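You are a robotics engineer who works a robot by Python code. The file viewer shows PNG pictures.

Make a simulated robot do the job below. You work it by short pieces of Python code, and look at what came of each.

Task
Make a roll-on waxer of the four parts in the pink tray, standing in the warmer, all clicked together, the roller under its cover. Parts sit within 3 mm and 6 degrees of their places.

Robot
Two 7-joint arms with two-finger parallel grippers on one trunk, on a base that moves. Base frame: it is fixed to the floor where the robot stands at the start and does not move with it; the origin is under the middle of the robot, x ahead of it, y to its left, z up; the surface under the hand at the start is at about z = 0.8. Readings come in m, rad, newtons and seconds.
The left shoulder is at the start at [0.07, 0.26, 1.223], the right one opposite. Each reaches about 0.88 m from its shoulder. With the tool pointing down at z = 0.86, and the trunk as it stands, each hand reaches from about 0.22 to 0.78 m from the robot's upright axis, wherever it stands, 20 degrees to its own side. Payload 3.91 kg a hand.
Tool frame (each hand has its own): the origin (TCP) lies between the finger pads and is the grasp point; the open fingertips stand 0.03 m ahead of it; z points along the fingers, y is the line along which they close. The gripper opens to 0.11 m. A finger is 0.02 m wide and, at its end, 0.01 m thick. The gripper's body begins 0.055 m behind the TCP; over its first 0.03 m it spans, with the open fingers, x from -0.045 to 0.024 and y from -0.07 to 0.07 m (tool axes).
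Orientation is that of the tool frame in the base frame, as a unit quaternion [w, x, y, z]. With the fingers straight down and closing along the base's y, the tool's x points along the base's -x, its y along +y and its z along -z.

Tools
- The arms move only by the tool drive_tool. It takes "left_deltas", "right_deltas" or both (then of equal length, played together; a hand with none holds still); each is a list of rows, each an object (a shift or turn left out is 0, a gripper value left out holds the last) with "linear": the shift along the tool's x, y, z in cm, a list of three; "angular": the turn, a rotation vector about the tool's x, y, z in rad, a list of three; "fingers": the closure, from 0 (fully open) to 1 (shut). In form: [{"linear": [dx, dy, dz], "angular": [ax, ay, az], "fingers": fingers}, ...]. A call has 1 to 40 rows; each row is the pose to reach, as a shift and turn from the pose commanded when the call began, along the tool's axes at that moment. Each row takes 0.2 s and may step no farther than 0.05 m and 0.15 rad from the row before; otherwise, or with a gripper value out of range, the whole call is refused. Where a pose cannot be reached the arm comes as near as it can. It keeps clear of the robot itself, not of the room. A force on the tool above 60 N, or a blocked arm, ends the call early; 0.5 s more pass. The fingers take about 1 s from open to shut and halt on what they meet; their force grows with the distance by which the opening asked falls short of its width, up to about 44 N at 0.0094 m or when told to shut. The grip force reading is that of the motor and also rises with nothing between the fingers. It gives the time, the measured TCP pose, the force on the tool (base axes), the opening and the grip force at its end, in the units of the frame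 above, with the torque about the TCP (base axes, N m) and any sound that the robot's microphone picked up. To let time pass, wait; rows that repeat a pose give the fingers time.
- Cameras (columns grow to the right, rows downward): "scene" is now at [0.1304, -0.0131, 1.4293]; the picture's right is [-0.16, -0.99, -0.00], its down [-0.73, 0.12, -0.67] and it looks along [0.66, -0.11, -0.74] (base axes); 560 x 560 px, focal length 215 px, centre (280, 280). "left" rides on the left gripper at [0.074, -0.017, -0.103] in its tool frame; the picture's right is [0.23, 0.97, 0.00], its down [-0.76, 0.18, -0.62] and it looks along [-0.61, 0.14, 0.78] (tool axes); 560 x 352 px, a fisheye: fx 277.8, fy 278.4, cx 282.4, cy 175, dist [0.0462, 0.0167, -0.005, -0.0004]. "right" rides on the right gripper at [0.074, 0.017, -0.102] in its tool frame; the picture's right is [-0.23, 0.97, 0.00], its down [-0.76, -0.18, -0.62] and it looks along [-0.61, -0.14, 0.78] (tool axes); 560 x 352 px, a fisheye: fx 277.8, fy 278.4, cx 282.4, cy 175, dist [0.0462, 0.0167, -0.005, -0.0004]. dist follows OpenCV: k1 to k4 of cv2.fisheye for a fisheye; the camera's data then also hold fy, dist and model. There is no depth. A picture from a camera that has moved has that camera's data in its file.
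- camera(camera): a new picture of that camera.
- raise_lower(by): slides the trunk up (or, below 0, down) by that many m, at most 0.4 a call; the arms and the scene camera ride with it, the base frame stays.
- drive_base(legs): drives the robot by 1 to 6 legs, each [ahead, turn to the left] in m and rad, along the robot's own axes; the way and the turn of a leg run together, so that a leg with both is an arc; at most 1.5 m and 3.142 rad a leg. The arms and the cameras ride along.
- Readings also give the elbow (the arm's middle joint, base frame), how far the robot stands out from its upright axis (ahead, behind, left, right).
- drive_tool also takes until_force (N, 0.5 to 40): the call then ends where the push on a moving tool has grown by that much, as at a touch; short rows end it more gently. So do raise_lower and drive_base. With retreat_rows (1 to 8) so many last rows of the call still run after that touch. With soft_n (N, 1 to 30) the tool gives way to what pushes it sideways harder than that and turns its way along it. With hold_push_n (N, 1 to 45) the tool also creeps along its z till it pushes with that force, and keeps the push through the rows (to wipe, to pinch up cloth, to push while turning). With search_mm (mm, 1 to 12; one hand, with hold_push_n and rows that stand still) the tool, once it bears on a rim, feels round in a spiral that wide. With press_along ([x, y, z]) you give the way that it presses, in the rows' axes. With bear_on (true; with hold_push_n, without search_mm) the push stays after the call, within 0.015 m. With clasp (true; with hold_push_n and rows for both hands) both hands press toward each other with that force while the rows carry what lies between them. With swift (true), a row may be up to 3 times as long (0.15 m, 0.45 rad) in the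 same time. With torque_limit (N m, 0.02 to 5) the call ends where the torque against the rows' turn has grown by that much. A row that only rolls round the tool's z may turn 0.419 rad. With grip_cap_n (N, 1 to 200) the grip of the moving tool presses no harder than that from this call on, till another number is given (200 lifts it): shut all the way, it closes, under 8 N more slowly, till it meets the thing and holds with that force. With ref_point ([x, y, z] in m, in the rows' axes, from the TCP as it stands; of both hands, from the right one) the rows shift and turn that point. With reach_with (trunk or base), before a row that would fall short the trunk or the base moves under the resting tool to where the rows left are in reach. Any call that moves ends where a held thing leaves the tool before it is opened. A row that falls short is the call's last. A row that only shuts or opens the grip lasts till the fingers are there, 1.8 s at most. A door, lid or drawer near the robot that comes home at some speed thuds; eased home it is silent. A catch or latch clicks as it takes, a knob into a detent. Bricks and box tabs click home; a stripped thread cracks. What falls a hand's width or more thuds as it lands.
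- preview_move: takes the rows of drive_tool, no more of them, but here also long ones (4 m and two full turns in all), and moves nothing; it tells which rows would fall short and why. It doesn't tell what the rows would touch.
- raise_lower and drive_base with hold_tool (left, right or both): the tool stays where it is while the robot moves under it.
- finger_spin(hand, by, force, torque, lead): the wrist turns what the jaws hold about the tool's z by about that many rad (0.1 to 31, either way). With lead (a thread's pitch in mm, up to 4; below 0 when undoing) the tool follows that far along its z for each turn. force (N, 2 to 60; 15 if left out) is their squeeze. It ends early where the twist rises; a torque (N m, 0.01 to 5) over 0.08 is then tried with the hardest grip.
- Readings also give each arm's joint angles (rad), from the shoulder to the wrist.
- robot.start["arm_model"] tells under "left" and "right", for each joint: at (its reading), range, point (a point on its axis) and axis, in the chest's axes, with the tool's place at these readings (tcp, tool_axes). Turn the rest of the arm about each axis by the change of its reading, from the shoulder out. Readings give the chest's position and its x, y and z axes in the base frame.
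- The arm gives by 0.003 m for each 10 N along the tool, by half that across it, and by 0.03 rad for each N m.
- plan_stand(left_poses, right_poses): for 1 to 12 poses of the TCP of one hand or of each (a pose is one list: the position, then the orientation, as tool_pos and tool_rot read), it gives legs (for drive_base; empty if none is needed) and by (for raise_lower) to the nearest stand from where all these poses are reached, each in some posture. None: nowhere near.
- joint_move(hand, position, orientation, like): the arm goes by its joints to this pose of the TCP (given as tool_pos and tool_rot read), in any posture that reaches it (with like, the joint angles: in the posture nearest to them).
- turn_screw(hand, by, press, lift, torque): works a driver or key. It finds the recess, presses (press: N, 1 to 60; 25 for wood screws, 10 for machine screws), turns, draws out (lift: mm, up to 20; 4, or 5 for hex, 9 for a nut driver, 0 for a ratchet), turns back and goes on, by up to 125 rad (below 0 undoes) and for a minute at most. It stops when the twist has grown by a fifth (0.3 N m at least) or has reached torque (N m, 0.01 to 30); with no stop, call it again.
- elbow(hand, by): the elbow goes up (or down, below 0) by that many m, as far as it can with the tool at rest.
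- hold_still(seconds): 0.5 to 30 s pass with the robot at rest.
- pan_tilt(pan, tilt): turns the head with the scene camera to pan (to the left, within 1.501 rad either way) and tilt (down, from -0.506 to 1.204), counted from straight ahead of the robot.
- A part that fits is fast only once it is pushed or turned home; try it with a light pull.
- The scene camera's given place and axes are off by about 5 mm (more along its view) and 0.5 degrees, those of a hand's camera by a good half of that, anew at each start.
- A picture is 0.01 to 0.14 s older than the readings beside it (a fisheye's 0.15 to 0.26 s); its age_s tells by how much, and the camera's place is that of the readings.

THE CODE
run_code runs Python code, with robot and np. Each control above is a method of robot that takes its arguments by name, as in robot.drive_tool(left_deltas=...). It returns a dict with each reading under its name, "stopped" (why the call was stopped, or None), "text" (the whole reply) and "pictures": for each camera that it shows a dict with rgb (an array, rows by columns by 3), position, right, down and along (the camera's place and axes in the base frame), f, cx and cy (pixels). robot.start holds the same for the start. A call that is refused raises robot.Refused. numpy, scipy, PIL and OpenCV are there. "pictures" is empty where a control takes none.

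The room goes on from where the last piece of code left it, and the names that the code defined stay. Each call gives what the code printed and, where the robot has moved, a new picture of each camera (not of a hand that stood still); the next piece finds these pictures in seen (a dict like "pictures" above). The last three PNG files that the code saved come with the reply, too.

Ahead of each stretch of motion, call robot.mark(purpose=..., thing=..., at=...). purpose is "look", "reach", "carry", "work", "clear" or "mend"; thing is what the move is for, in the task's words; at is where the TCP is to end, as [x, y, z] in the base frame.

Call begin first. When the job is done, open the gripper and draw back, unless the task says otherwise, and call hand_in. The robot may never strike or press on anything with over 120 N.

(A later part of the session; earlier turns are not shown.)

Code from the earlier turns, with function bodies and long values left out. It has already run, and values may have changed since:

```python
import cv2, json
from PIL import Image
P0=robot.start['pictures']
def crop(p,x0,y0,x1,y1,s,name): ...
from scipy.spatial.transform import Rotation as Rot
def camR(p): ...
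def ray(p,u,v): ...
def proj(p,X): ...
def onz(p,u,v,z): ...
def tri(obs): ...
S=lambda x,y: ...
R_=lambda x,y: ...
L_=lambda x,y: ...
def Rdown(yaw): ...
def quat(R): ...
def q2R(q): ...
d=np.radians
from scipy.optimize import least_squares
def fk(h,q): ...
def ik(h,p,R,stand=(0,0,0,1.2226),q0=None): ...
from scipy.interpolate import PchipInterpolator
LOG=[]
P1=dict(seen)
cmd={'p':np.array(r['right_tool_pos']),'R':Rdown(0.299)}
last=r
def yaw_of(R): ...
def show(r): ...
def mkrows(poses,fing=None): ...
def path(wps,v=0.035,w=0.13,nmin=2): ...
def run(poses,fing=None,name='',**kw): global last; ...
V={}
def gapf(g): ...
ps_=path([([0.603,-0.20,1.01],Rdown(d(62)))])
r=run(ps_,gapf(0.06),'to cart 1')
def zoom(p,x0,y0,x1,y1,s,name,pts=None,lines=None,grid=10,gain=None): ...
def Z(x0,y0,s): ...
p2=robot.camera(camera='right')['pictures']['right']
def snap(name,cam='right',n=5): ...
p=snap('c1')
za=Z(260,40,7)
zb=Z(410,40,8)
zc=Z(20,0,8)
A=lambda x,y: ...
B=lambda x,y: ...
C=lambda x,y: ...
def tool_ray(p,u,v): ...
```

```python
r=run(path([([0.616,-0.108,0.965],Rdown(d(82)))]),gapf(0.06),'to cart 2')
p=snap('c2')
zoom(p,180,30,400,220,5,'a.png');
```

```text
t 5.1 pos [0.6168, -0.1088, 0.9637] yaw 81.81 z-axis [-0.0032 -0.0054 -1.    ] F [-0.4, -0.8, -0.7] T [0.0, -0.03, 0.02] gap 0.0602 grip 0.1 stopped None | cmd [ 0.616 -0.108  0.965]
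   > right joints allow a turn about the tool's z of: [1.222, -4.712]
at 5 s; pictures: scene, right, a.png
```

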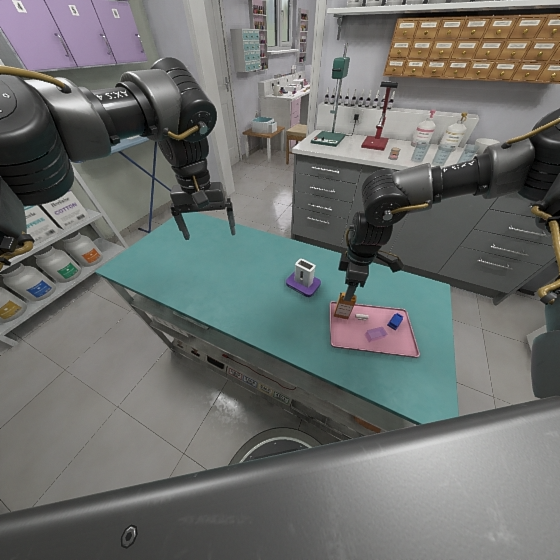

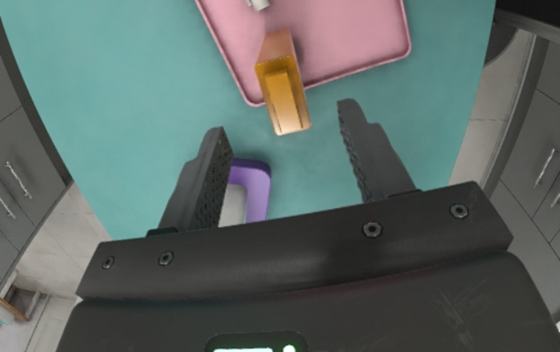

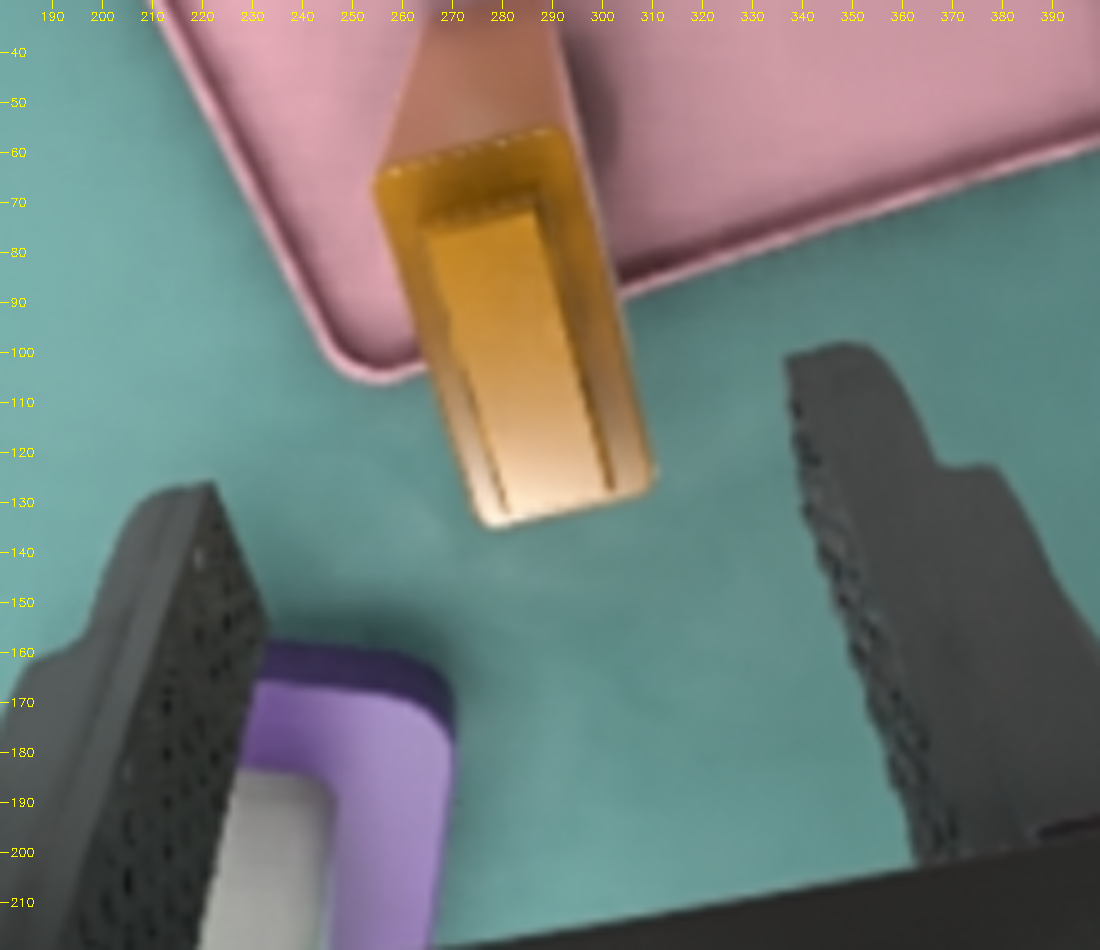

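```python
a=zoom(V['c2'],190,115,250,185,9,None,gain=0.6); b=zoom(V['c2'],325,90,385,160,9,None,gain=0.6)
Image.fromarray(np.hstack([a,b])).save('a.png')
a=zoom(P1['right'],150,125,210,195,9,None,gain=0.6); b=zoom(P0['right'],370,80,430,150,9,None,gain=0.6)
Image.fromarray(np.hstack([a,b])).save('b.png')
zoom(V['c2'],230,0,330,145,7,'c.png');
```

```text
at 5 s; pictures: a.png, b.png, c.png
```

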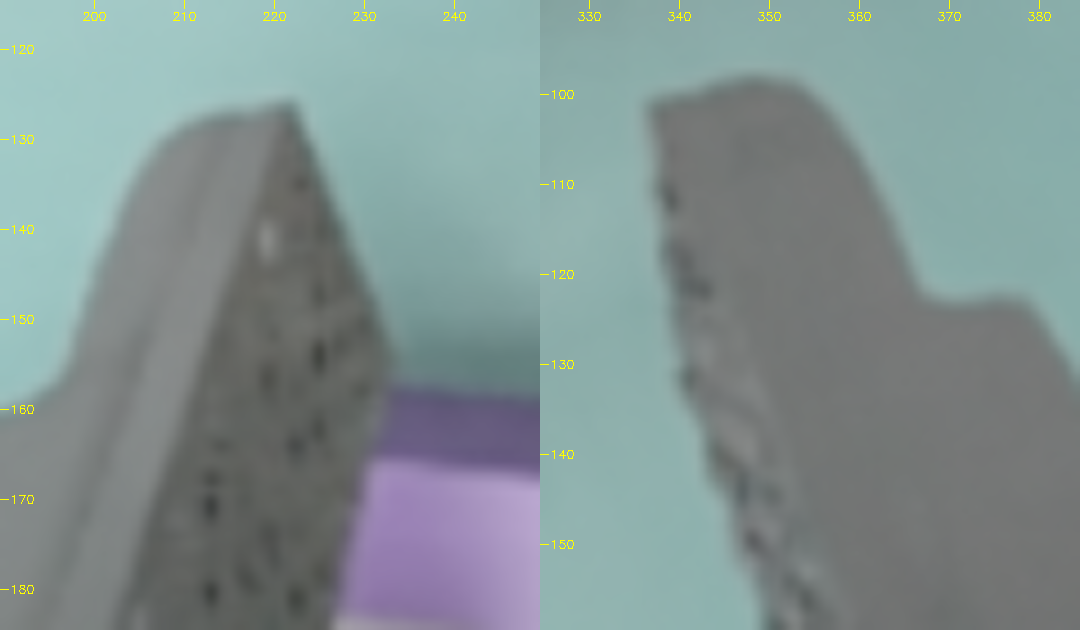

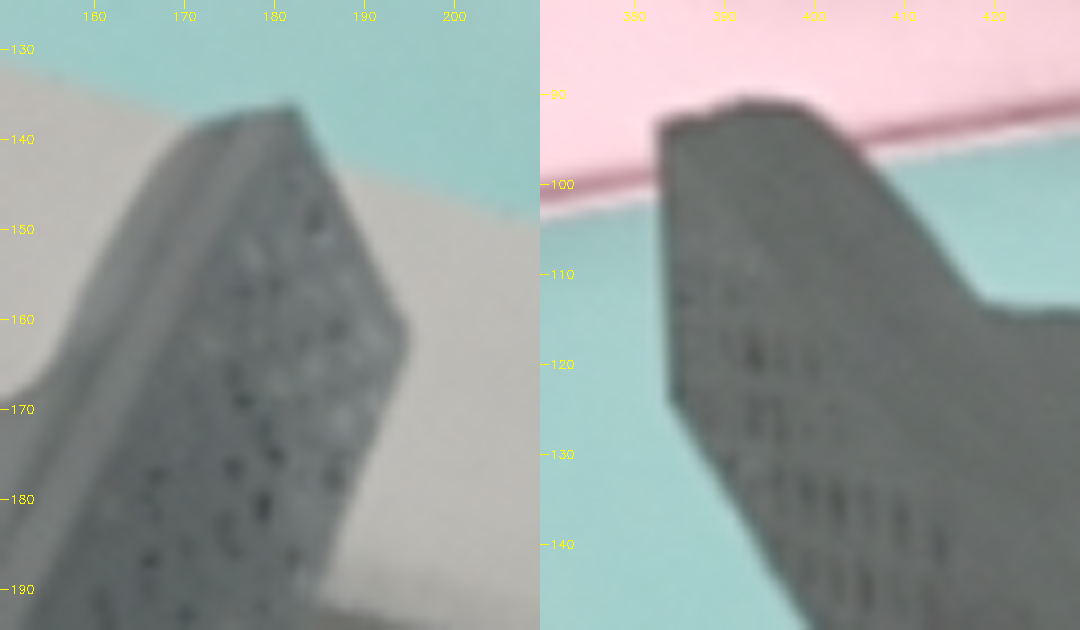

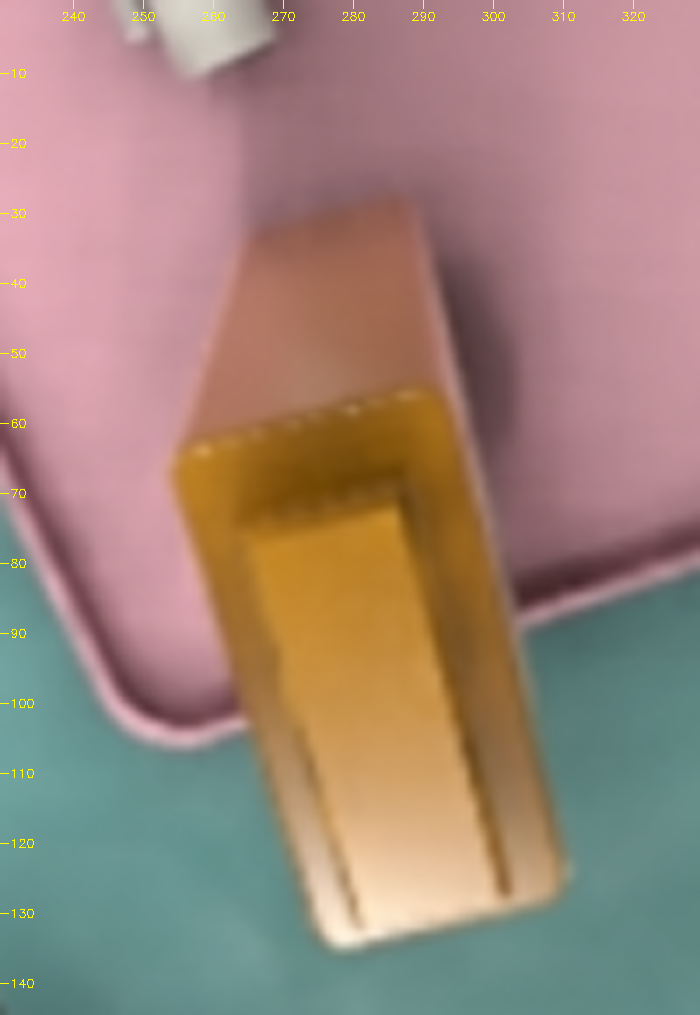

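```python
V['R0']=dict(P0['right']);V['R1']=dict(P1['right']);V['L0']=dict(P0['left']);V['S0']=dict(P0['scene'])
Rtc=Rdown(0).T@camR(V['R0']); ttc=np.array([0.0738,0.0171,-0.1023])
def toolpose(p):
    R=camR(p)@Rtc.T; return np.array(p['position'])-R@ttc,R
for k in ['R0','R1','c1','c2']:
    tp,tR=toolpose(V[k]); print(k,tp,yaw_of(tR),tR[:,2],V[k].get('tp'),V[k].get('cp'))
    if 'q' in V[k]:
        pp,RR=fk('right',V[k]['q']); Rb=np.array(last['chest axes']).T
        print('   fk',Rb@pp+last['chest position'],yaw_of(Rb@RR),(Rb@RR)[:,2], 'read',yaw_of(V[k]['tR']),V[k]['tR'][:,2])
V['T']=dict(V['R0']); V['T'].update(position=ttc,right=Rtc[:,0],down=Rtc[:,1],along=Rtc[:,2])
# generic bundle
PAR={}
def addp(n,v,s=None): PAR[n]=dict(v=np.atleast_1d(np.array(v,float)),v0=np.atleast_1d(np.array(v,float)),s=None if s is None else np.atleast_1d(np.array(s,float)))
def camof(k): return 'mL' if k[0]=='L' else 'mS' if k[0]=='S' else 'mR'
addp('mR',np.zeros(6),[.003,.003,.004,.005,.005,.005]);addp('mL',np.zeros(6),[.003,.003,.004,.005,.005,.005]);addp('mS',np.zeros(6),[.005,.005,.008,.009,.009,.009])
def cor(k,P=None):
    P=P or {n:x['v'] for n,x in PAR.items()}
    p=dict(V[k]); m=P[camof(k)].copy()
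    if 'v_'+k in P: m=m+P['v_'+k]
    R=camR(p); p['position']=np.array(p['position'])+R@m[:3]; R=R@Rot.from_rotvec(m[3:]).as_matrix()
    p['right'],p['down'],p['along']=R.T; return p
def loc(o,a,b,z):
    c,s=np.cos(o[2]),np.sin(o[2]); return np.array([o[0]+c*a-s*b,o[1]+s*a+c*b,z])
OBS=[]
def ob(k,f,uv,s=0.6,tag=''):
    if k!='T' and 'v_'+k not in PAR: addp('v_'+k,np.zeros(6),[.0003]*3+[.001]*3)
    OBS.append((k,f,np.array(uv,float),s,tag))
EDG=[]
def solve(verbose=True):
    names=list(PAR); sz=[len(PAR[n]['v']) for n in names]; ix=np.r_[0,np.cumsum(sz)]
    un=lambda x:{n:x[ix[i]:ix[i+1]] for i,n in enumerate(names)}
    ks=sorted(set([o[0] for o in OBS]+[e[0] for e in EDG]))
    def res(x,rep=False):
        P=un(x); out=[]
        for k in ks:
            c=cor(k,P); oo=[o for o in OBS if o[0]==k]
            if oo:
                e=proj(c,np.array([o[1](P) for o in oo]))-np.array([o[2] for o in oo])
                out.append((e/np.array([o[3] for o in oo])[:,None]).ravel())
                if rep: print(k,'rms px %.2f'%np.sqrt((e**2).mean()),[(o[4],x.round(1).tolist()) for o,x in zip(oo,e) if np.abs(x).max()>2*o[3]])
        for n in names:
            if PAR[n]['s'] is not None: out.append((P[n]-PAR[n]['v0'])/PAR[n]['s'])
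        return np.concatenate(out)
    s=least_squares(res,np.concatenate([PAR[n]['v'] for n in names]),x_scale=1e-3,loss='soft_l1',f_scale=2)
    P=un(s.x); sd=un(np.sqrt(np.diag(np.linalg.pinv(s.jac.T@s.jac))))
    for n in names: PAR[n]['v']=P[n].copy(); PAR[n]['sd']=sd[n]
    if verbose:
        res(s.x,True)
        for n in names:
            if not n.startswith('v_'): print(n,P[n],'+-',sd[n])
    return P
addp('fin',[0.01,0.03],[0.0007,0.002])
def fin(sx,sy,g): return lambda P:np.array([sx*P['fin'][0],sy*g/2,P['fin'][1]])
for sx,sy,g,uv in [(1,-1,.0602,(222.2,125.5)),(-1,-1,.0602,(233.6,153.5)),(1,1,.0602,(336.3,100.7)),(1,-1,.11,(182.3,135.7)),(-1,-1,.11,(195.4,162)),(1,1,.11,(382.3,92.8)),(-1,1,.11,(383.8,124.3))]: ob('T',fin(sx,sy,g),uv,0.4,'fin')
addp('cart',[0.617,-0.105,d(82)],[.05,.05,.5]); addp('cz',[0.79,0.895,0.903],[.05]*3); addp('cd',[0.025,0.012,0.02,0.007],[.01]*4)
# a: +1 = left end, b: +1 = side near the robot
neck=lambda a,b:(lambda P:loc(P['cart'],a*P['cd'][2],b*P['cd'][3],P['cz'][2]))
neckb=lambda a,b:(lambda P:loc(P['cart'],a*P['cd'][2],b*P['cd'][3],P['cz'][1]))
sh=lambda a,b:(lambda P:loc(P['cart'],a*P['cd'][0],b*P['cd'][1],P['cz'][1]))
bot=lambda a,b:(lambda P:loc(P['cart'],a*P['cd'][0],b*P['cd'][1],P['cz'][0]))
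z2=Z(230,0,7); zl=Z(0,0,4)
for f,x in [(neck(-1,1),(521,752)),(neck(-1,-1),(429,798)),(neck(1,1),(648,945)),(neck(1,-1),(562,993)),(neckb(-1,1),(510,707)),(neckb(-1,-1),(415,762))]: ob('c1',f,za(*x),0.7,'neck')
for f,x in [(sh(-1,1),(522,652)),(sh(-1,-1),(362,738)),(bot(-1,1),(425,340)),(bot(-1,-1),(306,406))]: ob('c1',f,za(*x),0.8,'body')
for f,x in [(neck(-1,1),(438,367)),(neck(-1,-1),(428,447)),(neck(1,1),(615,368)),(neck(1,-1),(603,447)),(neckb(-1,1),(412,346)),(sh(-1,1),(388,317)),(sh(-1,-1),(362,452)),(sh(1,1),(621,318)),(bot(-1,1),(122,136)),(bot(-1,-1),(106,240))]: ob('R0',f,zb(*x),0.7,'cart')
for f,x in [(neck(-1,1),(397,505)),(neck(-1,-1),(243,540)),(neck(1,1),(507,912)),(neck(1,-1),(367,943)),(sh(-1,1),(443,380)),(sh(-1,-1),(163,452)),(bot(-1,1),(417,192)),(bot(-1,-1),(243,235))]: ob('c2',f,z2(*x),0.8,'cart')
for f,x in [(neck(-1,1),(463,52)),(neck(1,-1),(462,102))][1:]+[(neck(1,1),(463,52)),(neck(-1,1),(356,36)),(neck(-1,-1),(354,84)),(sh(1,-1),(494,114)),(sh(1,1),(499,36))]: ob('L0',f,zl(*x),0.9,'cart')
addp('warm',[0.73,0.025,d(61)],[.05,.05,.5]); addp('wd',[0.025,0.0125,0.905],[.01,.01,.05])
wi=lambda a,b:(lambda P:loc(P['warm'],a*P['wd'][0],b*P['wd'][1],P['wd'][2]))
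for (a,b),o0,o1,o2 in [((-1,1),(905,773),(264,122),(785,426)),((-1,-1),(840,860),(192,226),(746,480)),((1,-1),(953,920),(376,452),(872,565)),((1,1),(1017,838),(452,355),(912,515))]:
    ob('R0',wi(a,b),zb(*o0),0.6,'w');ob('L1',wi(a,b),zc(*o1),0.6,'w');ob('L0',wi(a,b),zl(*o2),0.6,'w')
zs=Z(220,235,7)
ob('S0',wi(0,0),zs(173,131),0.6); ob('S0',neck(0,0),zs(470,254),0.6); ob('S0',bot(1,1),zs(421,418),0.7); ob('S0',bot(-1,1),zs(514,416),0.7)
P=solve()
```

```text
R0 [ 0.5238 -0.3556  1.1235] -6.133005325221366e-15 [-0.  0. -1.] None None
R1 [ 0.6752 -0.1762  1.1241] 17.06090407738739 [ 0.0015  0.0009 -1.    ] None None
c1 [ 0.6043 -0.1993  1.0104] 62.299151410251625 [ 0.0028  0.001  -1.    ] [ 0.6041 -0.1993  1.0091] [ 0.603 -0.2    1.01 ]
   fk [ 0.6034 -0.2008  1.0099] 62.23286634972288 [ 0.001  -0.0021 -1.    ] read 62.10437500784031 [ 0.0027 -0.0007 -1.    ]
c2 [ 0.6174 -0.1079  0.9635] 81.84378808686323 [-0.0032 -0.0043 -1.    ] [ 0.6168 -0.1088  0.9637] [ 0.616 -0.108  0.965]
   fk [ 0.6168 -0.1094  0.9639] 81.91422672215948 [-0.0042 -0.0069 -1.    ] read 81.81185668272244 [-0.0032 -0.0054 -1.    ]
L0 rms px 0.51 []
L1 rms px 0.20 []
R0 rms px 0.38 []
S0 rms px 0.19 []
T rms px 0.37 [('fin', [-0.9, 0.4])]
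c1 rms px 0.40 []
c2 rms px 0.58 []
mR [-0.0004  0.0011  0.0044 -0.0039  0.0058  0.0054] +- [0.0004 0.0011 0.0013 0.0028 0.0024 0.0016]
mL [-0.0013  0.0033  0.0007 -0.0031 -0.0021  0.0047] +- [0.0017 0.002  0.0022 0.0045 0.0045 0.0034]
mS [-0.0001  0.0024 -0.004  -0.0068 -0.0011  0.0019] +- [0.004  0.0043 0.0065 0.0058 0.0054 0.0074]
fin [0.0094 0.0301] +- [0.0001 0.0016]
cart [ 0.6141 -0.1131  1.4533] +- [0.0004 0.0007 0.0068]
cz [0.8022 0.9064 0.9158] +- [0.0029 0.0021 0.0021]
cd [0.0248 0.0116 0.0186 0.0065] +- [0.0004 0.0002 0.0002 0.0002]
warm [0.7353 0.0231 1.0637] +- [0.0009 0.0011 0.0106]
wd [0.0247 0.0119 0.9082] +- [0.0003 0.0003 0.0022]
at 5 s; pictures: none, as the robot has not moved
```

```python
def rect(o,a,b,z,col=(0,255,0)):
    c=[loc(o,sa*a,sb*b,z) for sa,sb in [(1,1),(1,-1),(-1,-1),(-1,1)]]
    return [(c[i],c[(i+1)%4],col) for i in range(4)]
W=P['warm']
ln=rect(W,0.0247,0.012,0.908)+rect(W,0.031,0.018,0.908)+rect(W,0.031,0.018,0.82,(255,0,0))+rect(W,0.052,0.042,0.82,(255,255,0))+rect(W,0.052,0.042,0.80,(0,0,255))
zoom(cor('R0'),455,80,550,170,9,'a.png',lines=ln)
zoom(cor('L0'),170,45,280,155,8,'b.png',lines=ln)
zoom(cor('S1'),275,250,335,305,14,'c.png',lines=ln);
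```

```text
at 5 s; pictures: a.png, b.png, c.png
```

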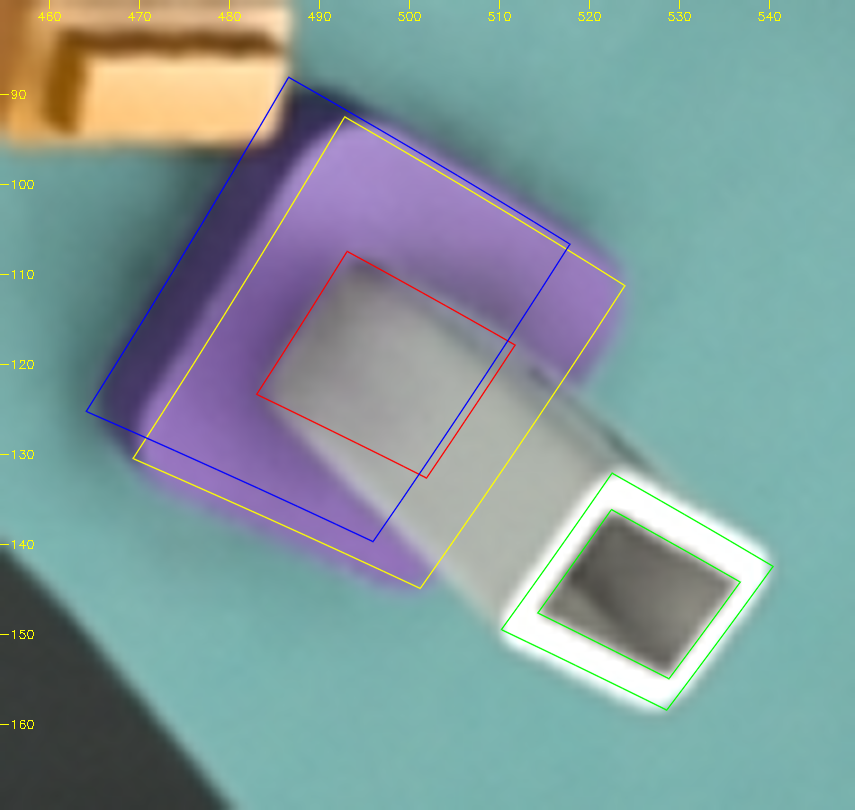

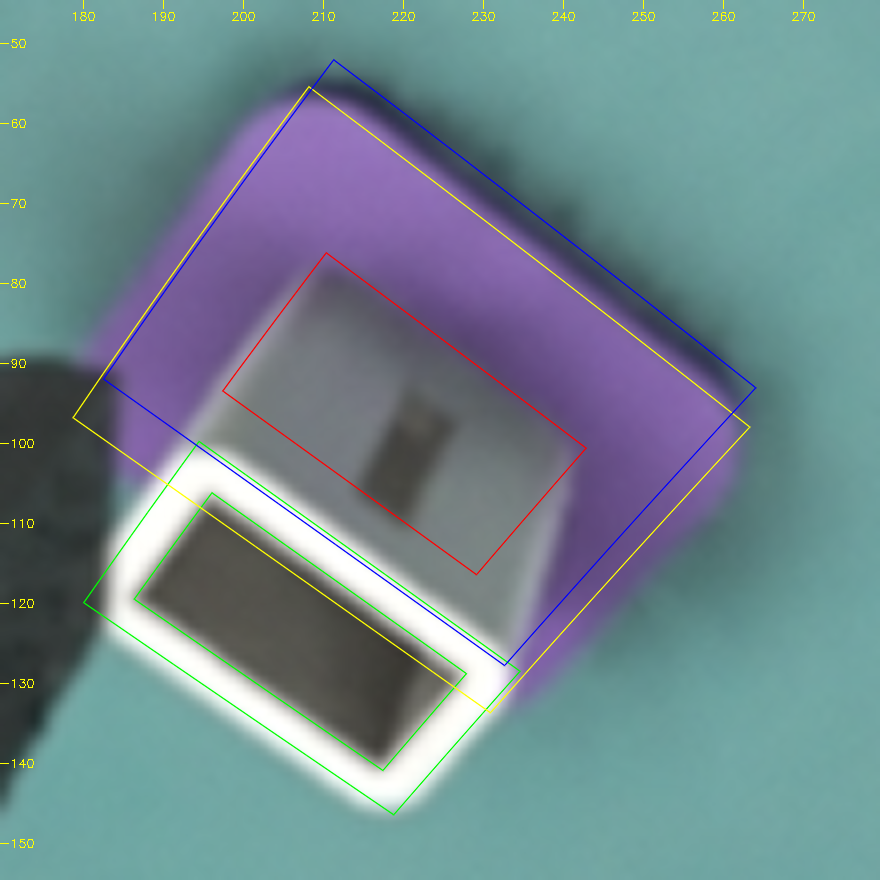

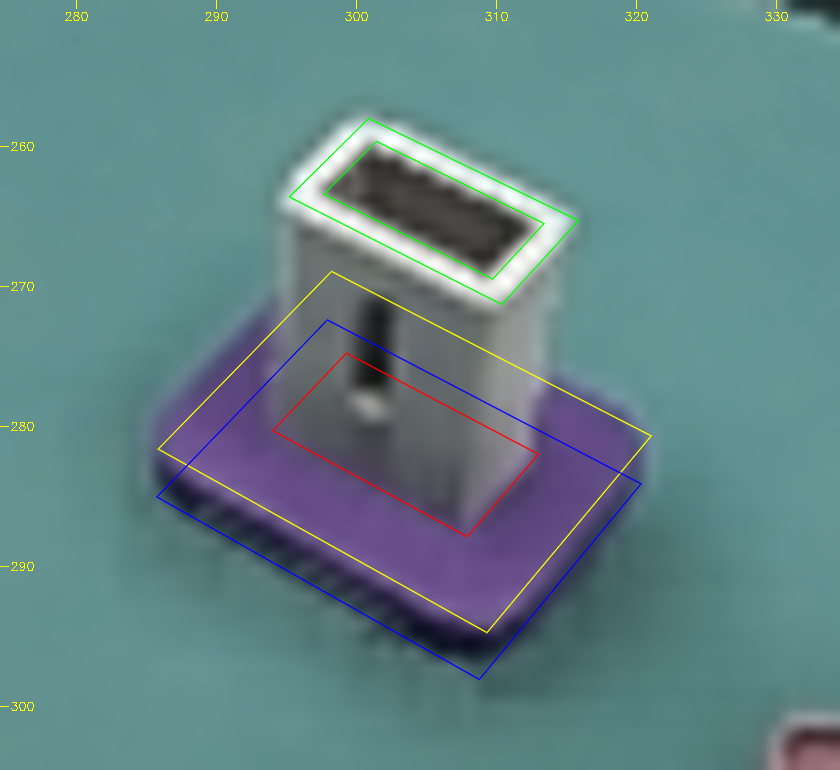

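```python
cmd['p']=cmd['p']+np.array([0.0012,0.0003,-0.0003])
r=run(path([([0.6141,-0.1131,0.921],Rdown(d(83.3)))],v=0.015),gapf(0.04),'to cart 3')
p=snap('c3'); tp,tR=toolpose(p); print(tp,yaw_of(tR),tR[:,2])
ln=rect(P['cart'],P['cd'][0],P['cd'][1],P['cz'][1])+rect(P['cart'],P['cd'][2],P['cd'][3],P['cz'][2])+rect(P['cart'],P['cd'][0],P['cd'][1],P['cz'][0])
zoom(cor('c3'),220,20,370,220,5,'a.png',lines=ln);zoom(cor('c3'),220,20,370,220,5,'b.png');
```

```text
t 6.1 pos [0.6136, -0.1143, 0.9219] yaw 83.19 z-axis [-0.0042  0.0017 -1.    ] F [0.6, -0.5, 0.4] T [-0.01, -0.03, -0.01] gap 0.0404 grip 0.1 stopped None | cmd [ 0.6141 -0.1131  0.921 ]
   > right joints allow a turn about the tool's z of: [1.396, -4.712]
[ 0.6145 -0.1134  0.9218] 83.06009608836153 [-0.0045  0.0016 -1.    ]
at 6 s; pictures: scene, right, a.png, b.png
```

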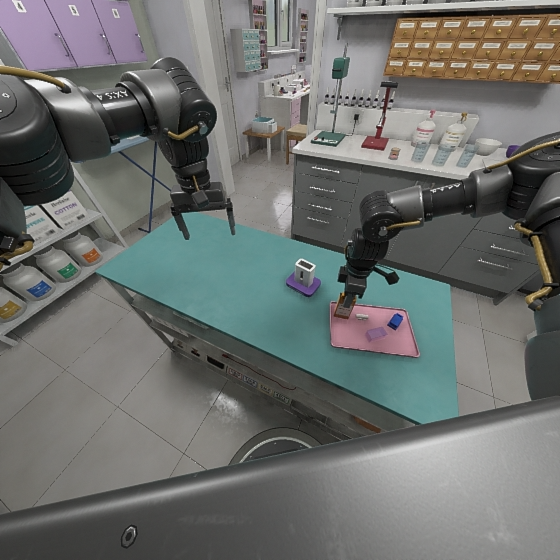

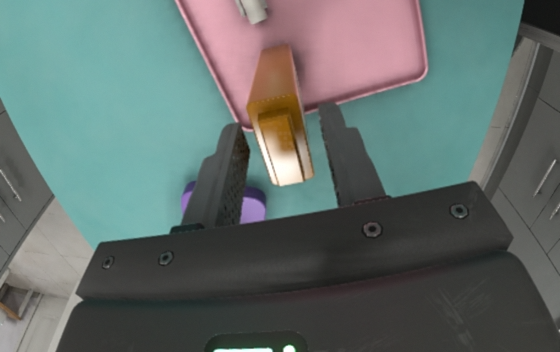

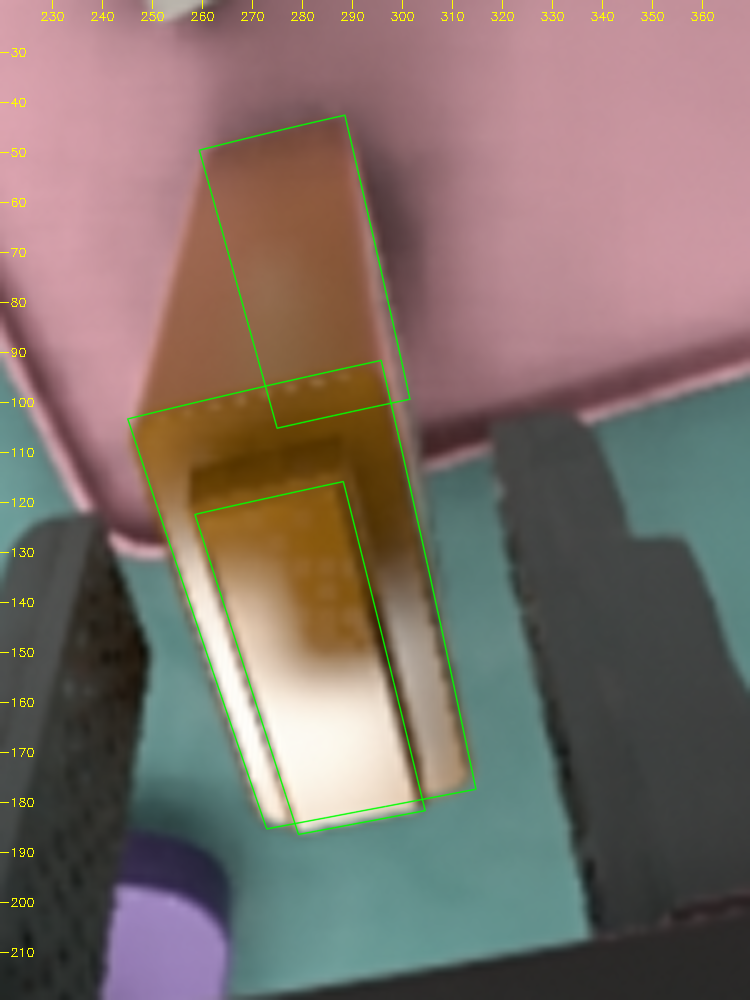

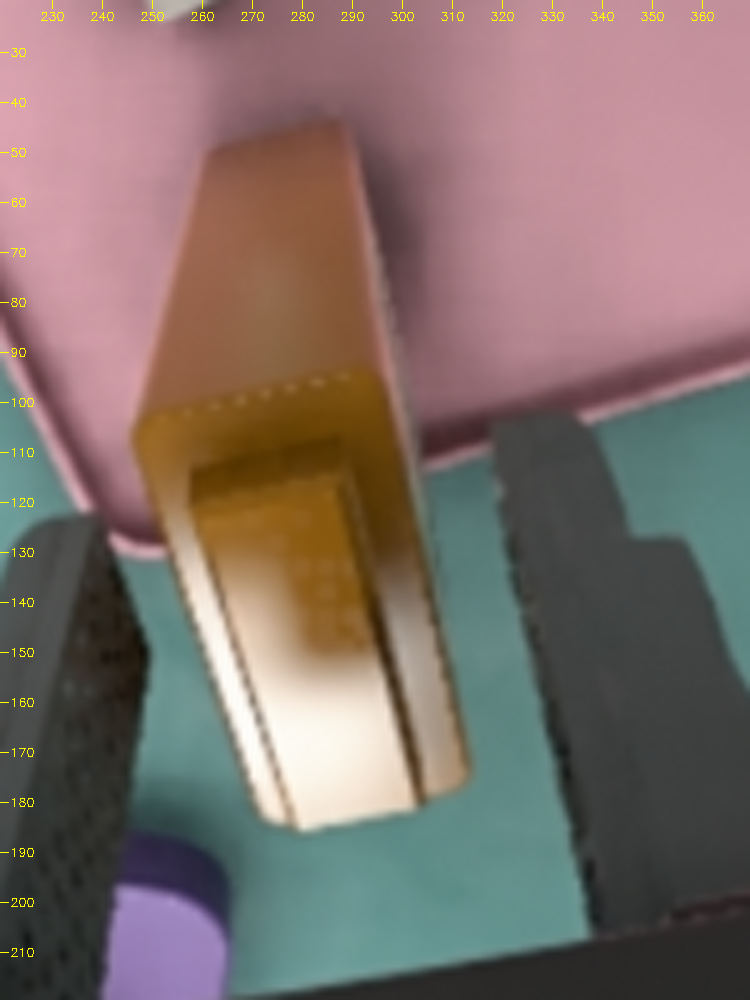

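```python
z3=Z(220,20,5)
for f,x in [(neck(-1,1),(339,472)),(neck(-1,-1),(191,507)),(neck(1,1),(419,808)),(neck(1,-1),(299,831)),(neckb(-1,1),(341,436)),(neckb(-1,-1),(191,470)),(sh(-1,1),(381,364)),(sh(-1,-1),(127,420)),(bot(-1,1),(346,116)),(bot(-1,-1),(202,150))]: ob('c3',f,z3(*x),0.7,'cart')
ob('T',fin(1,-1,.0404),z3(97,511),0.5);ob('T',fin(-1,-1,.0404),z3(151,653),0.5);ob('T',fin(1,1,.0404),z3(491,421),0.5)
P=solve()
r=run([(cmd['p'],cmd['R'])],1.0,'grip cart',grip_cap_n=30)
p=snap('c4')
ln=rect(P['cart'],P['cd'][0],P['cd'][1],P['cz'][1])+rect(P['cart'],P['cd'][2],P['cd'][3],P['cz'][2])+rect(P['cart'],P['cd'][0],P['cd'][1],P['cz'][0])
zoom(cor('c4'),220,20,370,220,5,'a.png',lines=ln)
W=P['warm']; RW=Rdown(W[2]); Wc=np.array([W[0],W[1],0])
wp=Wc+RW@np.array([0.015,0.036,0])+[0,0,1.042]
ps_=path([(cmd['p']+[0,0,0.035],cmd['R']),([0.65,-0.05,1.032],Rdown(d(72))),(wp,RW)])
print(wp,len(ps_),robot.preview_move(right_deltas=mkrows(ps_))['text'])
if 0.018<r['right_finger_gap']<0.026:
    robot.mark(purpose="carry",thing="wax cartridge",at=[float(W[0]),float(W[1]),0.943])
    r=run(ps_,None,'carry cart')
    p=snap('w1'); snap('L2','left'); snap('S2','scene')
    ln=rect(W,0.0247,0.012,P['wd'][2])+rect(W,0.031,0.018,P['wd'][2])
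    zoom(cor('w1'),180,20,340,200,5,'b.png',lines=ln)
    zoom(cor('L2'),0,0,150,100,6,'c.png',lines=ln)
```

```text
L0 rms px 0.53 []
L1 rms px 0.18 []
R0 rms px 0.41 []
S0 rms px 0.19 []
T rms px 0.61 [('fin', [-0.9, 0.3]), ('', [1.2, -0.7]), ('', [-1.5, 0.9])]
c1 rms px 0.43 []
c2 rms px 0.61 []
c3 rms px 0.54 [('cart', [1.4, -0.7])]
mR [-0.0001  0.0013  0.0045 -0.0029  0.0047  0.0049] +- [0.0003 0.0011 0.0013 0.0023 0.0019 0.0015]
mL [-0.001   0.0031  0.0015 -0.0032 -0.0018  0.0047] +- [0.0016 0.0019 0.002  0.0045 0.0045 0.0034]
mS [-0.0003  0.0026 -0.0039 -0.0073 -0.0014  0.0023] +- [0.004  0.0043 0.0065 0.0058 0.0054 0.0074]
fin [0.0094 0.03  ] +- [0.0001 0.0016]
cart [ 0.6143 -0.1127  1.451 ] +- [0.0004 0.0007 0.0052]
cz [0.8009 0.9062 0.9146] +- [0.0026 0.0019 0.0019]
cd [0.0249 0.0116 0.0188 0.0066] +- [0.0003 0.0002 0.0002 0.0001]
warm [0.7356 0.0235 1.0637] +- [0.0008 0.001  0.0106]
wd [0.0247 0.012  0.9072] +- [0.0003 0.0003 0.0021]
t 7.8 pos [0.6139, -0.1143, 0.9215] yaw 83.19 z-axis [-0.0042  0.0017 -1.    ] F [-0.5, 0.9, 0.2] T [0.0, -0.02, 0.01] gap 0.0232 grip 25.8 stopped None | cmd [ 0.6141 -0.1131  0.921 ]
   > right joints allow a turn about the tool's z of: [1.396, -4.712]
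[0.6968 0.0279 1.042 ] 7 every row is in reach
t 9.8 pos [0.6954, 0.0286, 1.0419] yaw 61.02 z-axis [ 0.0034  0.002  -1.    ] F [0.3, -0.1, -1.5] T [0.04, 0.04, 0.03] gap 0.0232 grip 25.5 stopped None | cmd [0.6968 0.0279 1.042 ]
   > right joints allow a turn about the tool's z of: [1.047, -5.061]
at 10 s; pictures: scene, right, a.png, b.png, c.png
```

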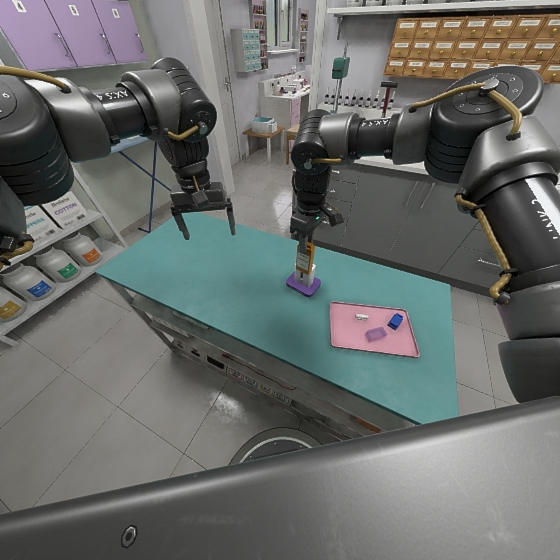

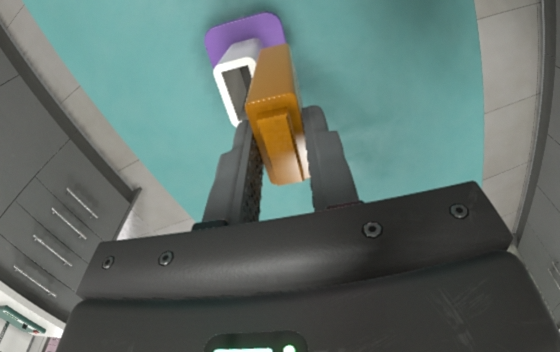

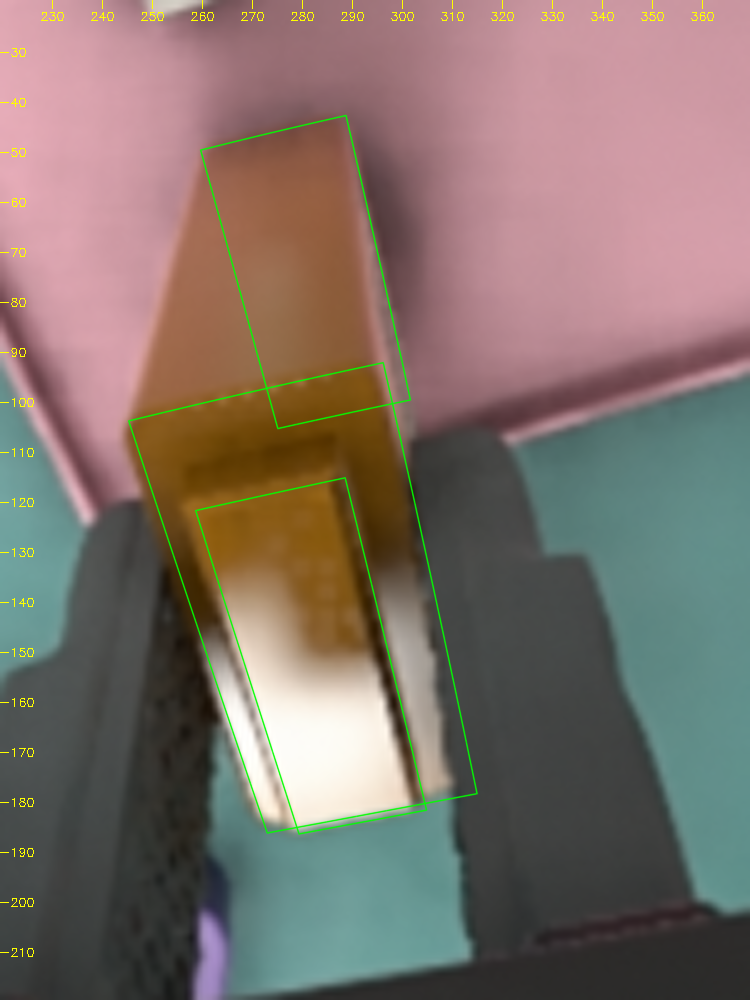

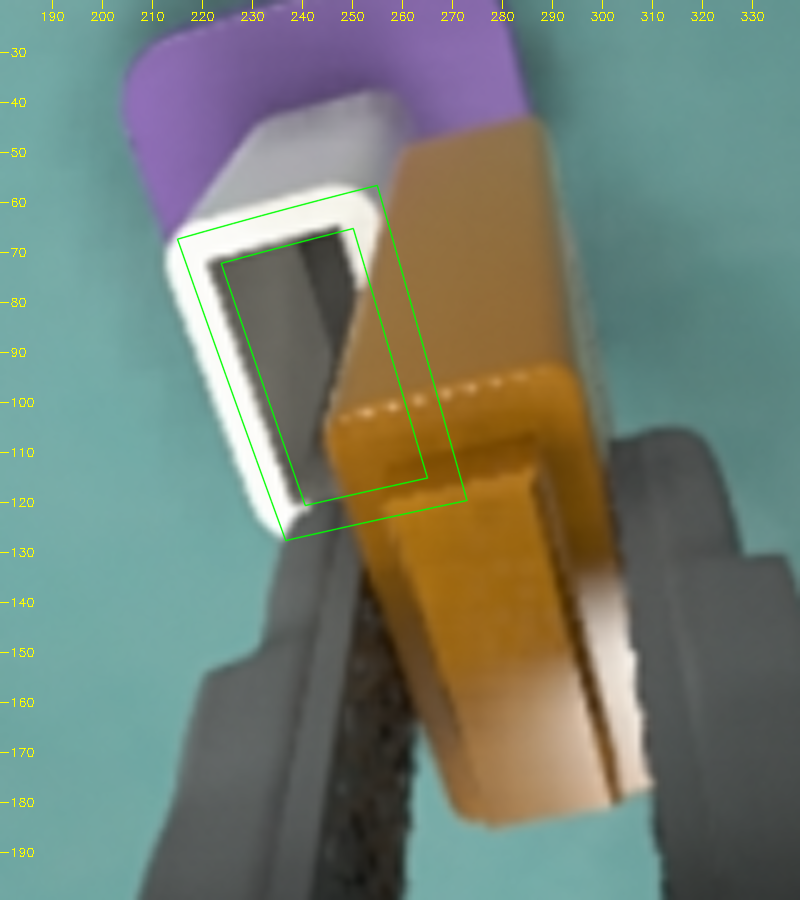

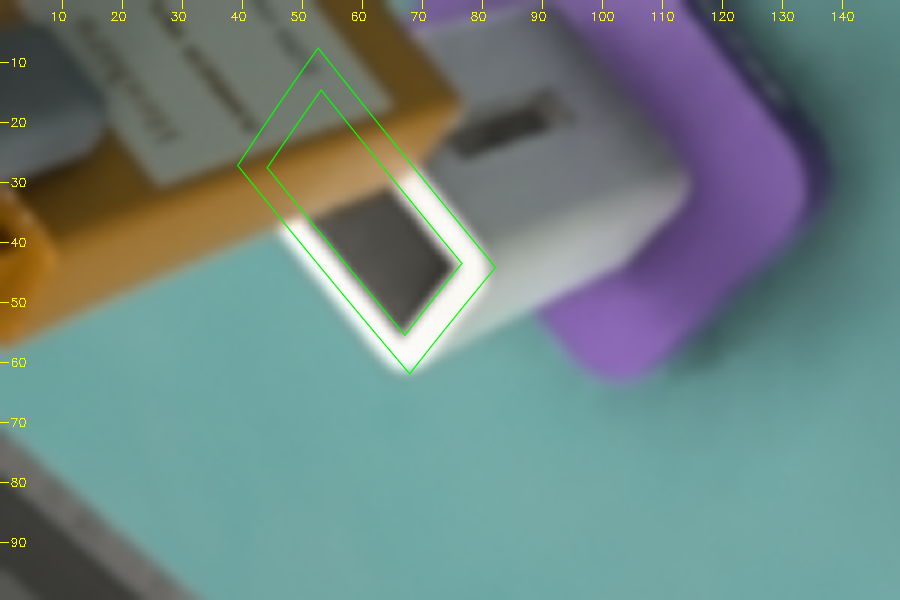

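```python
from scipy.ndimage import map_coordinates
def edgepts(p,A,B,n=12,half=4,t0=0.15,t1=0.85,gamma=1.0,ch=None):
    im=(np.asarray(p['rgb'],float)/255)**gamma; out=[]
    for t in np.linspace(t0,t1,n):
        X=A+(B-A)*t; u=proj(p,X)[0]; dv=proj(p,X+(B-A)*.01)[0]-u; dv/=np.linalg.norm(dv); nv=np.array([-dv[1],dv[0]])
        s=np.arange(-half-1,half+1.01,0.1); pr=0
        for o in (-1,-.5,0,.5,1):
            q=u+np.outer(s,nv)+o*dv
            pr=pr+np.stack([map_coordinates(im[:,:,c],[q[:,1],q[:,0]],order=1,mode='nearest') for c in range(3)],1)
        g=np.linalg.norm(pr[20:]-pr[:-20],axis=1); sm=s[10:-10]; i=g.argmax()
        w=np.clip(g-0.7*g[i],0,None)*(abs(sm-sm[i])<1.5)
        out.append(u+nv*(w@sm)/w.sum())
    return np.array(out)
c=cor('w1'); zt=P['wd'][2]
W2=W.copy(); W2[:2]+=(RW@[0,-0.0024,0])[:2]
def tolocal(o,X):
    c_,s_=np.cos(o[2]),np.sin(o[2]); X=np.atleast_2d(X); dx,dy=X[:,0]-o[0],X[:,1]-o[1]; return np.stack([c_*dx+s_*dy,-s_*dx+c_*dy],1)
allp=[]
for g in (1.0,2.2):
  print('gamma',g)
  for nm,(a0,b0,a1,b1,t0,t1) in dict(in_near=(-.0247,-.012,-.0247,.012,.15,.85),in_far_side=(-.0247,-.012,.0247,-.012,.1,.9),in_robot_side=(-.0247,.012,.0247,.012,.07,.18),out_near=(-.031,-.018,-.031,.018,.2,.8),out_far_side=(-.031,-.018,.031,-.018,.15,.85)).items():
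    e=edgepts(c,loc(W2,a0,b0,zt),loc(W2,a1,b1,zt),half=2.5,t0=t0,t1=t1,gamma=g); allp+=list(e)
    l=tolocal(W2,np.array([onz(c,*u,zt) for u in e]))*1000
    k=0 if a0==a1 else 1
    print(nm,l[:,k].mean().round(2),'slope deg',np.degrees(np.polyfit(l[:,1-k],l[:,k],1)[0]).round(2))
# cartridge in tool frame
cT=cor('T'); cT['rgb']=V['w1']['rgb']; zb_=0.9218-P['cz'][0]; zs_=0.9218-P['cz'][1]
print('depths',zb_,zs_)
def onplane(p,u,ax,val):
    o,dd=ray(p,*u); return o+dd*(val-o[ax])/dd[ax]
e=edgepts(cT,np.array([.0245,-.0116,zb_]),np.array([.0245,.0116,zb_]),half=3,t0=.2,t1=.8); allp+=list(e); print('bottom edge',np.array([onplane(cT,u,2,zb_) for u in e]).T*1000)
e=edgepts(cT,np.array([.0235,-.0116,zb_]),np.array([.0235,-.0116,zs_]),half=3,t0=.05,t1=.9); allp+=list(e); print('-y edge',np.array([onplane(cT,u,0,.0235) for u in e]).T*1000)
e=edgepts(cT,np.array([.0245,.0116,zb_]),np.array([-.0245,.0116,zb_]),half=3,t0=.15,t1=.85); allp+=list(e); print('+y bottom edge',np.array([onplane(cT,u,2,zb_) for u in e]).T*1000)
zoom(c,200,25,320,135,8,'a.png',pts=allp)
tp,tR=toolpose(V['w1']);print(tp,yaw_of(tR),tR[:,2],cmd['p'],W2)
```

```text
gamma 1.0
in_near -25.74 slope deg -0.32
in_far_side -11.92 slope deg 0.31
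in_robot_side 12.19 slope deg -0.47
out_near -32.89 slope deg 0.02
out_far_side -19.41 slope deg 0.06
gamma 2.2
in_near -25.96 slope deg -0.68
in_far_side -12.14 slope deg 0.28
in_robot_side 12.46 slope deg -1.5
out_near -32.85 slope deg 0.01
out_far_side -19.26 slope deg 0.04
depths 0.12094410584348392 0.015574602862673648
bottom edge [[ 24.782   24.7473  24.6998  24.7003  24.7116  24.7135  24.7399  24.7357  24.7172  24.7143  24.737   24.7794]
 [ -6.9536  -5.6891  -4.4249  -3.1596  -1.8941  -0.6288   0.637    1.9022   3.1671   4.4323   5.6979   6.9638]
 [120.9441 120.9441 120.9441 120.9441 120.9441 120.9441 120.9441 120.9441 120.9441 120.9441 120.9441 120.9441]]
-y edge [[ 23.5     23.5     23.5     23.5     23.5     23.5     23.5     23.5     23.5     23.5     23.5     23.5   ]
 [-11.5564 -11.6189 -11.5165 -13.7842 -12.1108 -11.8631 -11.7305 -13.4868 -12.3787 -12.1638 -12.0292 -11.7724]
 [115.5858 107.5708  99.2322  95.2446  83.9999  75.404   67.0301  61.5367  51.6547  43.1598  34.8014  26.3179]]
+y bottom edge [[ 17.1385  14.0166  10.8974   7.7761   4.6563   1.5368  -1.5834  -4.7023  -7.8219 -10.9406 -14.0325 -17.1486]
 [ 10.5055  10.1484  10.0633   9.7692   9.6252   9.516    9.3473   9.3021   9.1988   9.1834  11.5401  11.7159]
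 [120.9441 120.9441 120.9441 120.9441 120.9441 120.9441 120.9441 120.9441 120.9441 120.9441 120.9441 120.9441]]
[0.6961 0.0287 1.0414] 61.045944849597944 [ 0.0022  0.0009 -1.    ] [0.6968 0.0279 1.042 ] [0.7377 0.0224 1.0637]
at 10 s; pictures: a.png
```

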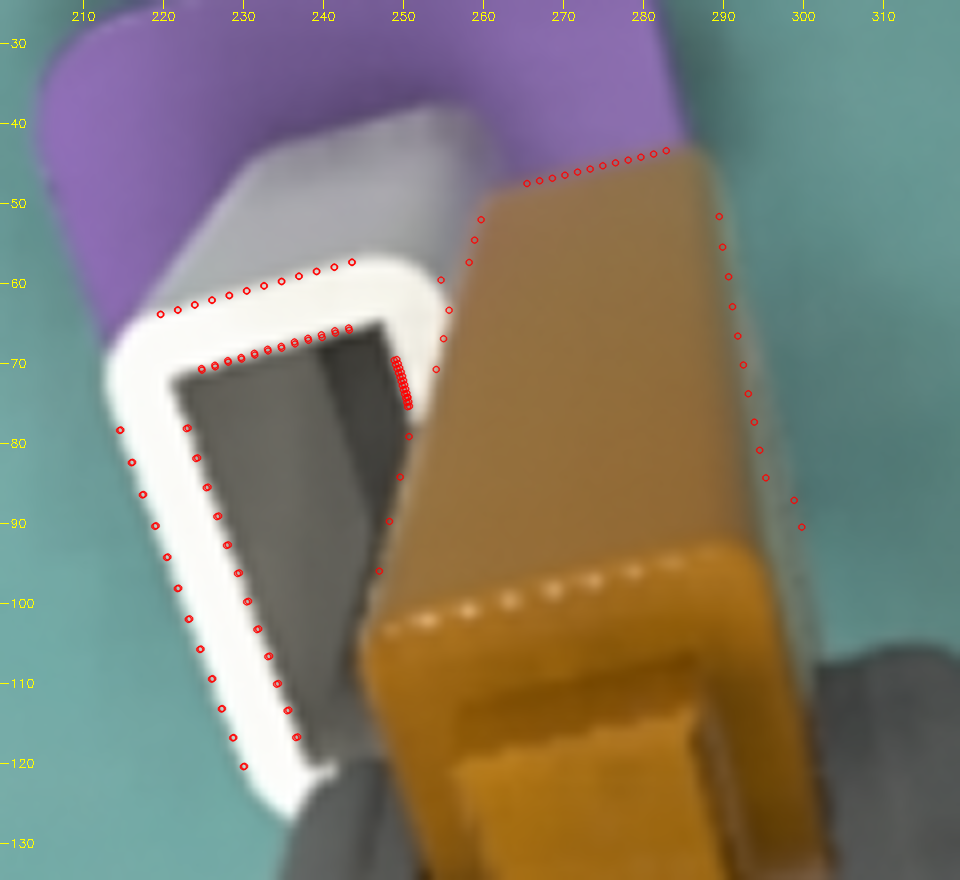

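```python
Wt=np.array([0.7373,0.0219,d(61.0)]); RW=Rdown(Wt[2])
r=run(path([([Wt[0],Wt[1],1.033],RW)],v=0.015),None,'over mouth')
p=snap('w2'); snap('L3','left'); tp,tR=toolpose(p); print(tp,yaw_of(tR),tR[:,2],'foot',tp+tR@[0,0,0.121])
ln=rect(Wt,0.0256,0.0126,zt)+rect(Wt,0.032,0.0192,zt)
a=zoom(cor('w2'),240,10,320,120,7,None,lines=ln);b=zoom(cor('w2'),240,10,320,120,7,None)
Image.fromarray(np.hstack([a,b])).save('a.png')
zoom(cor('L3'),0,0,150,100,6,'c.png');
```

```text
t 10.7 pos [0.736, 0.0229, 1.0322] yaw 61.08 z-axis [ 0.002  -0.0034 -1.    ] F [0.3, -0.3, -1.5] T [0.01, 0.02, 0.0] gap 0.0232 grip 25.5 stopped None | cmd [0.7373 0.0219 1.033 ]
   > right joints allow a turn about the tool's z of: [1.396, -5.061]
[0.7385 0.0239 1.0311] 61.0235005480537 [ 0.0031  0.0018 -1.    ] foot [0.7389 0.0241 0.9101]
at 11 s; pictures: scene, right, a.png, c.png
```

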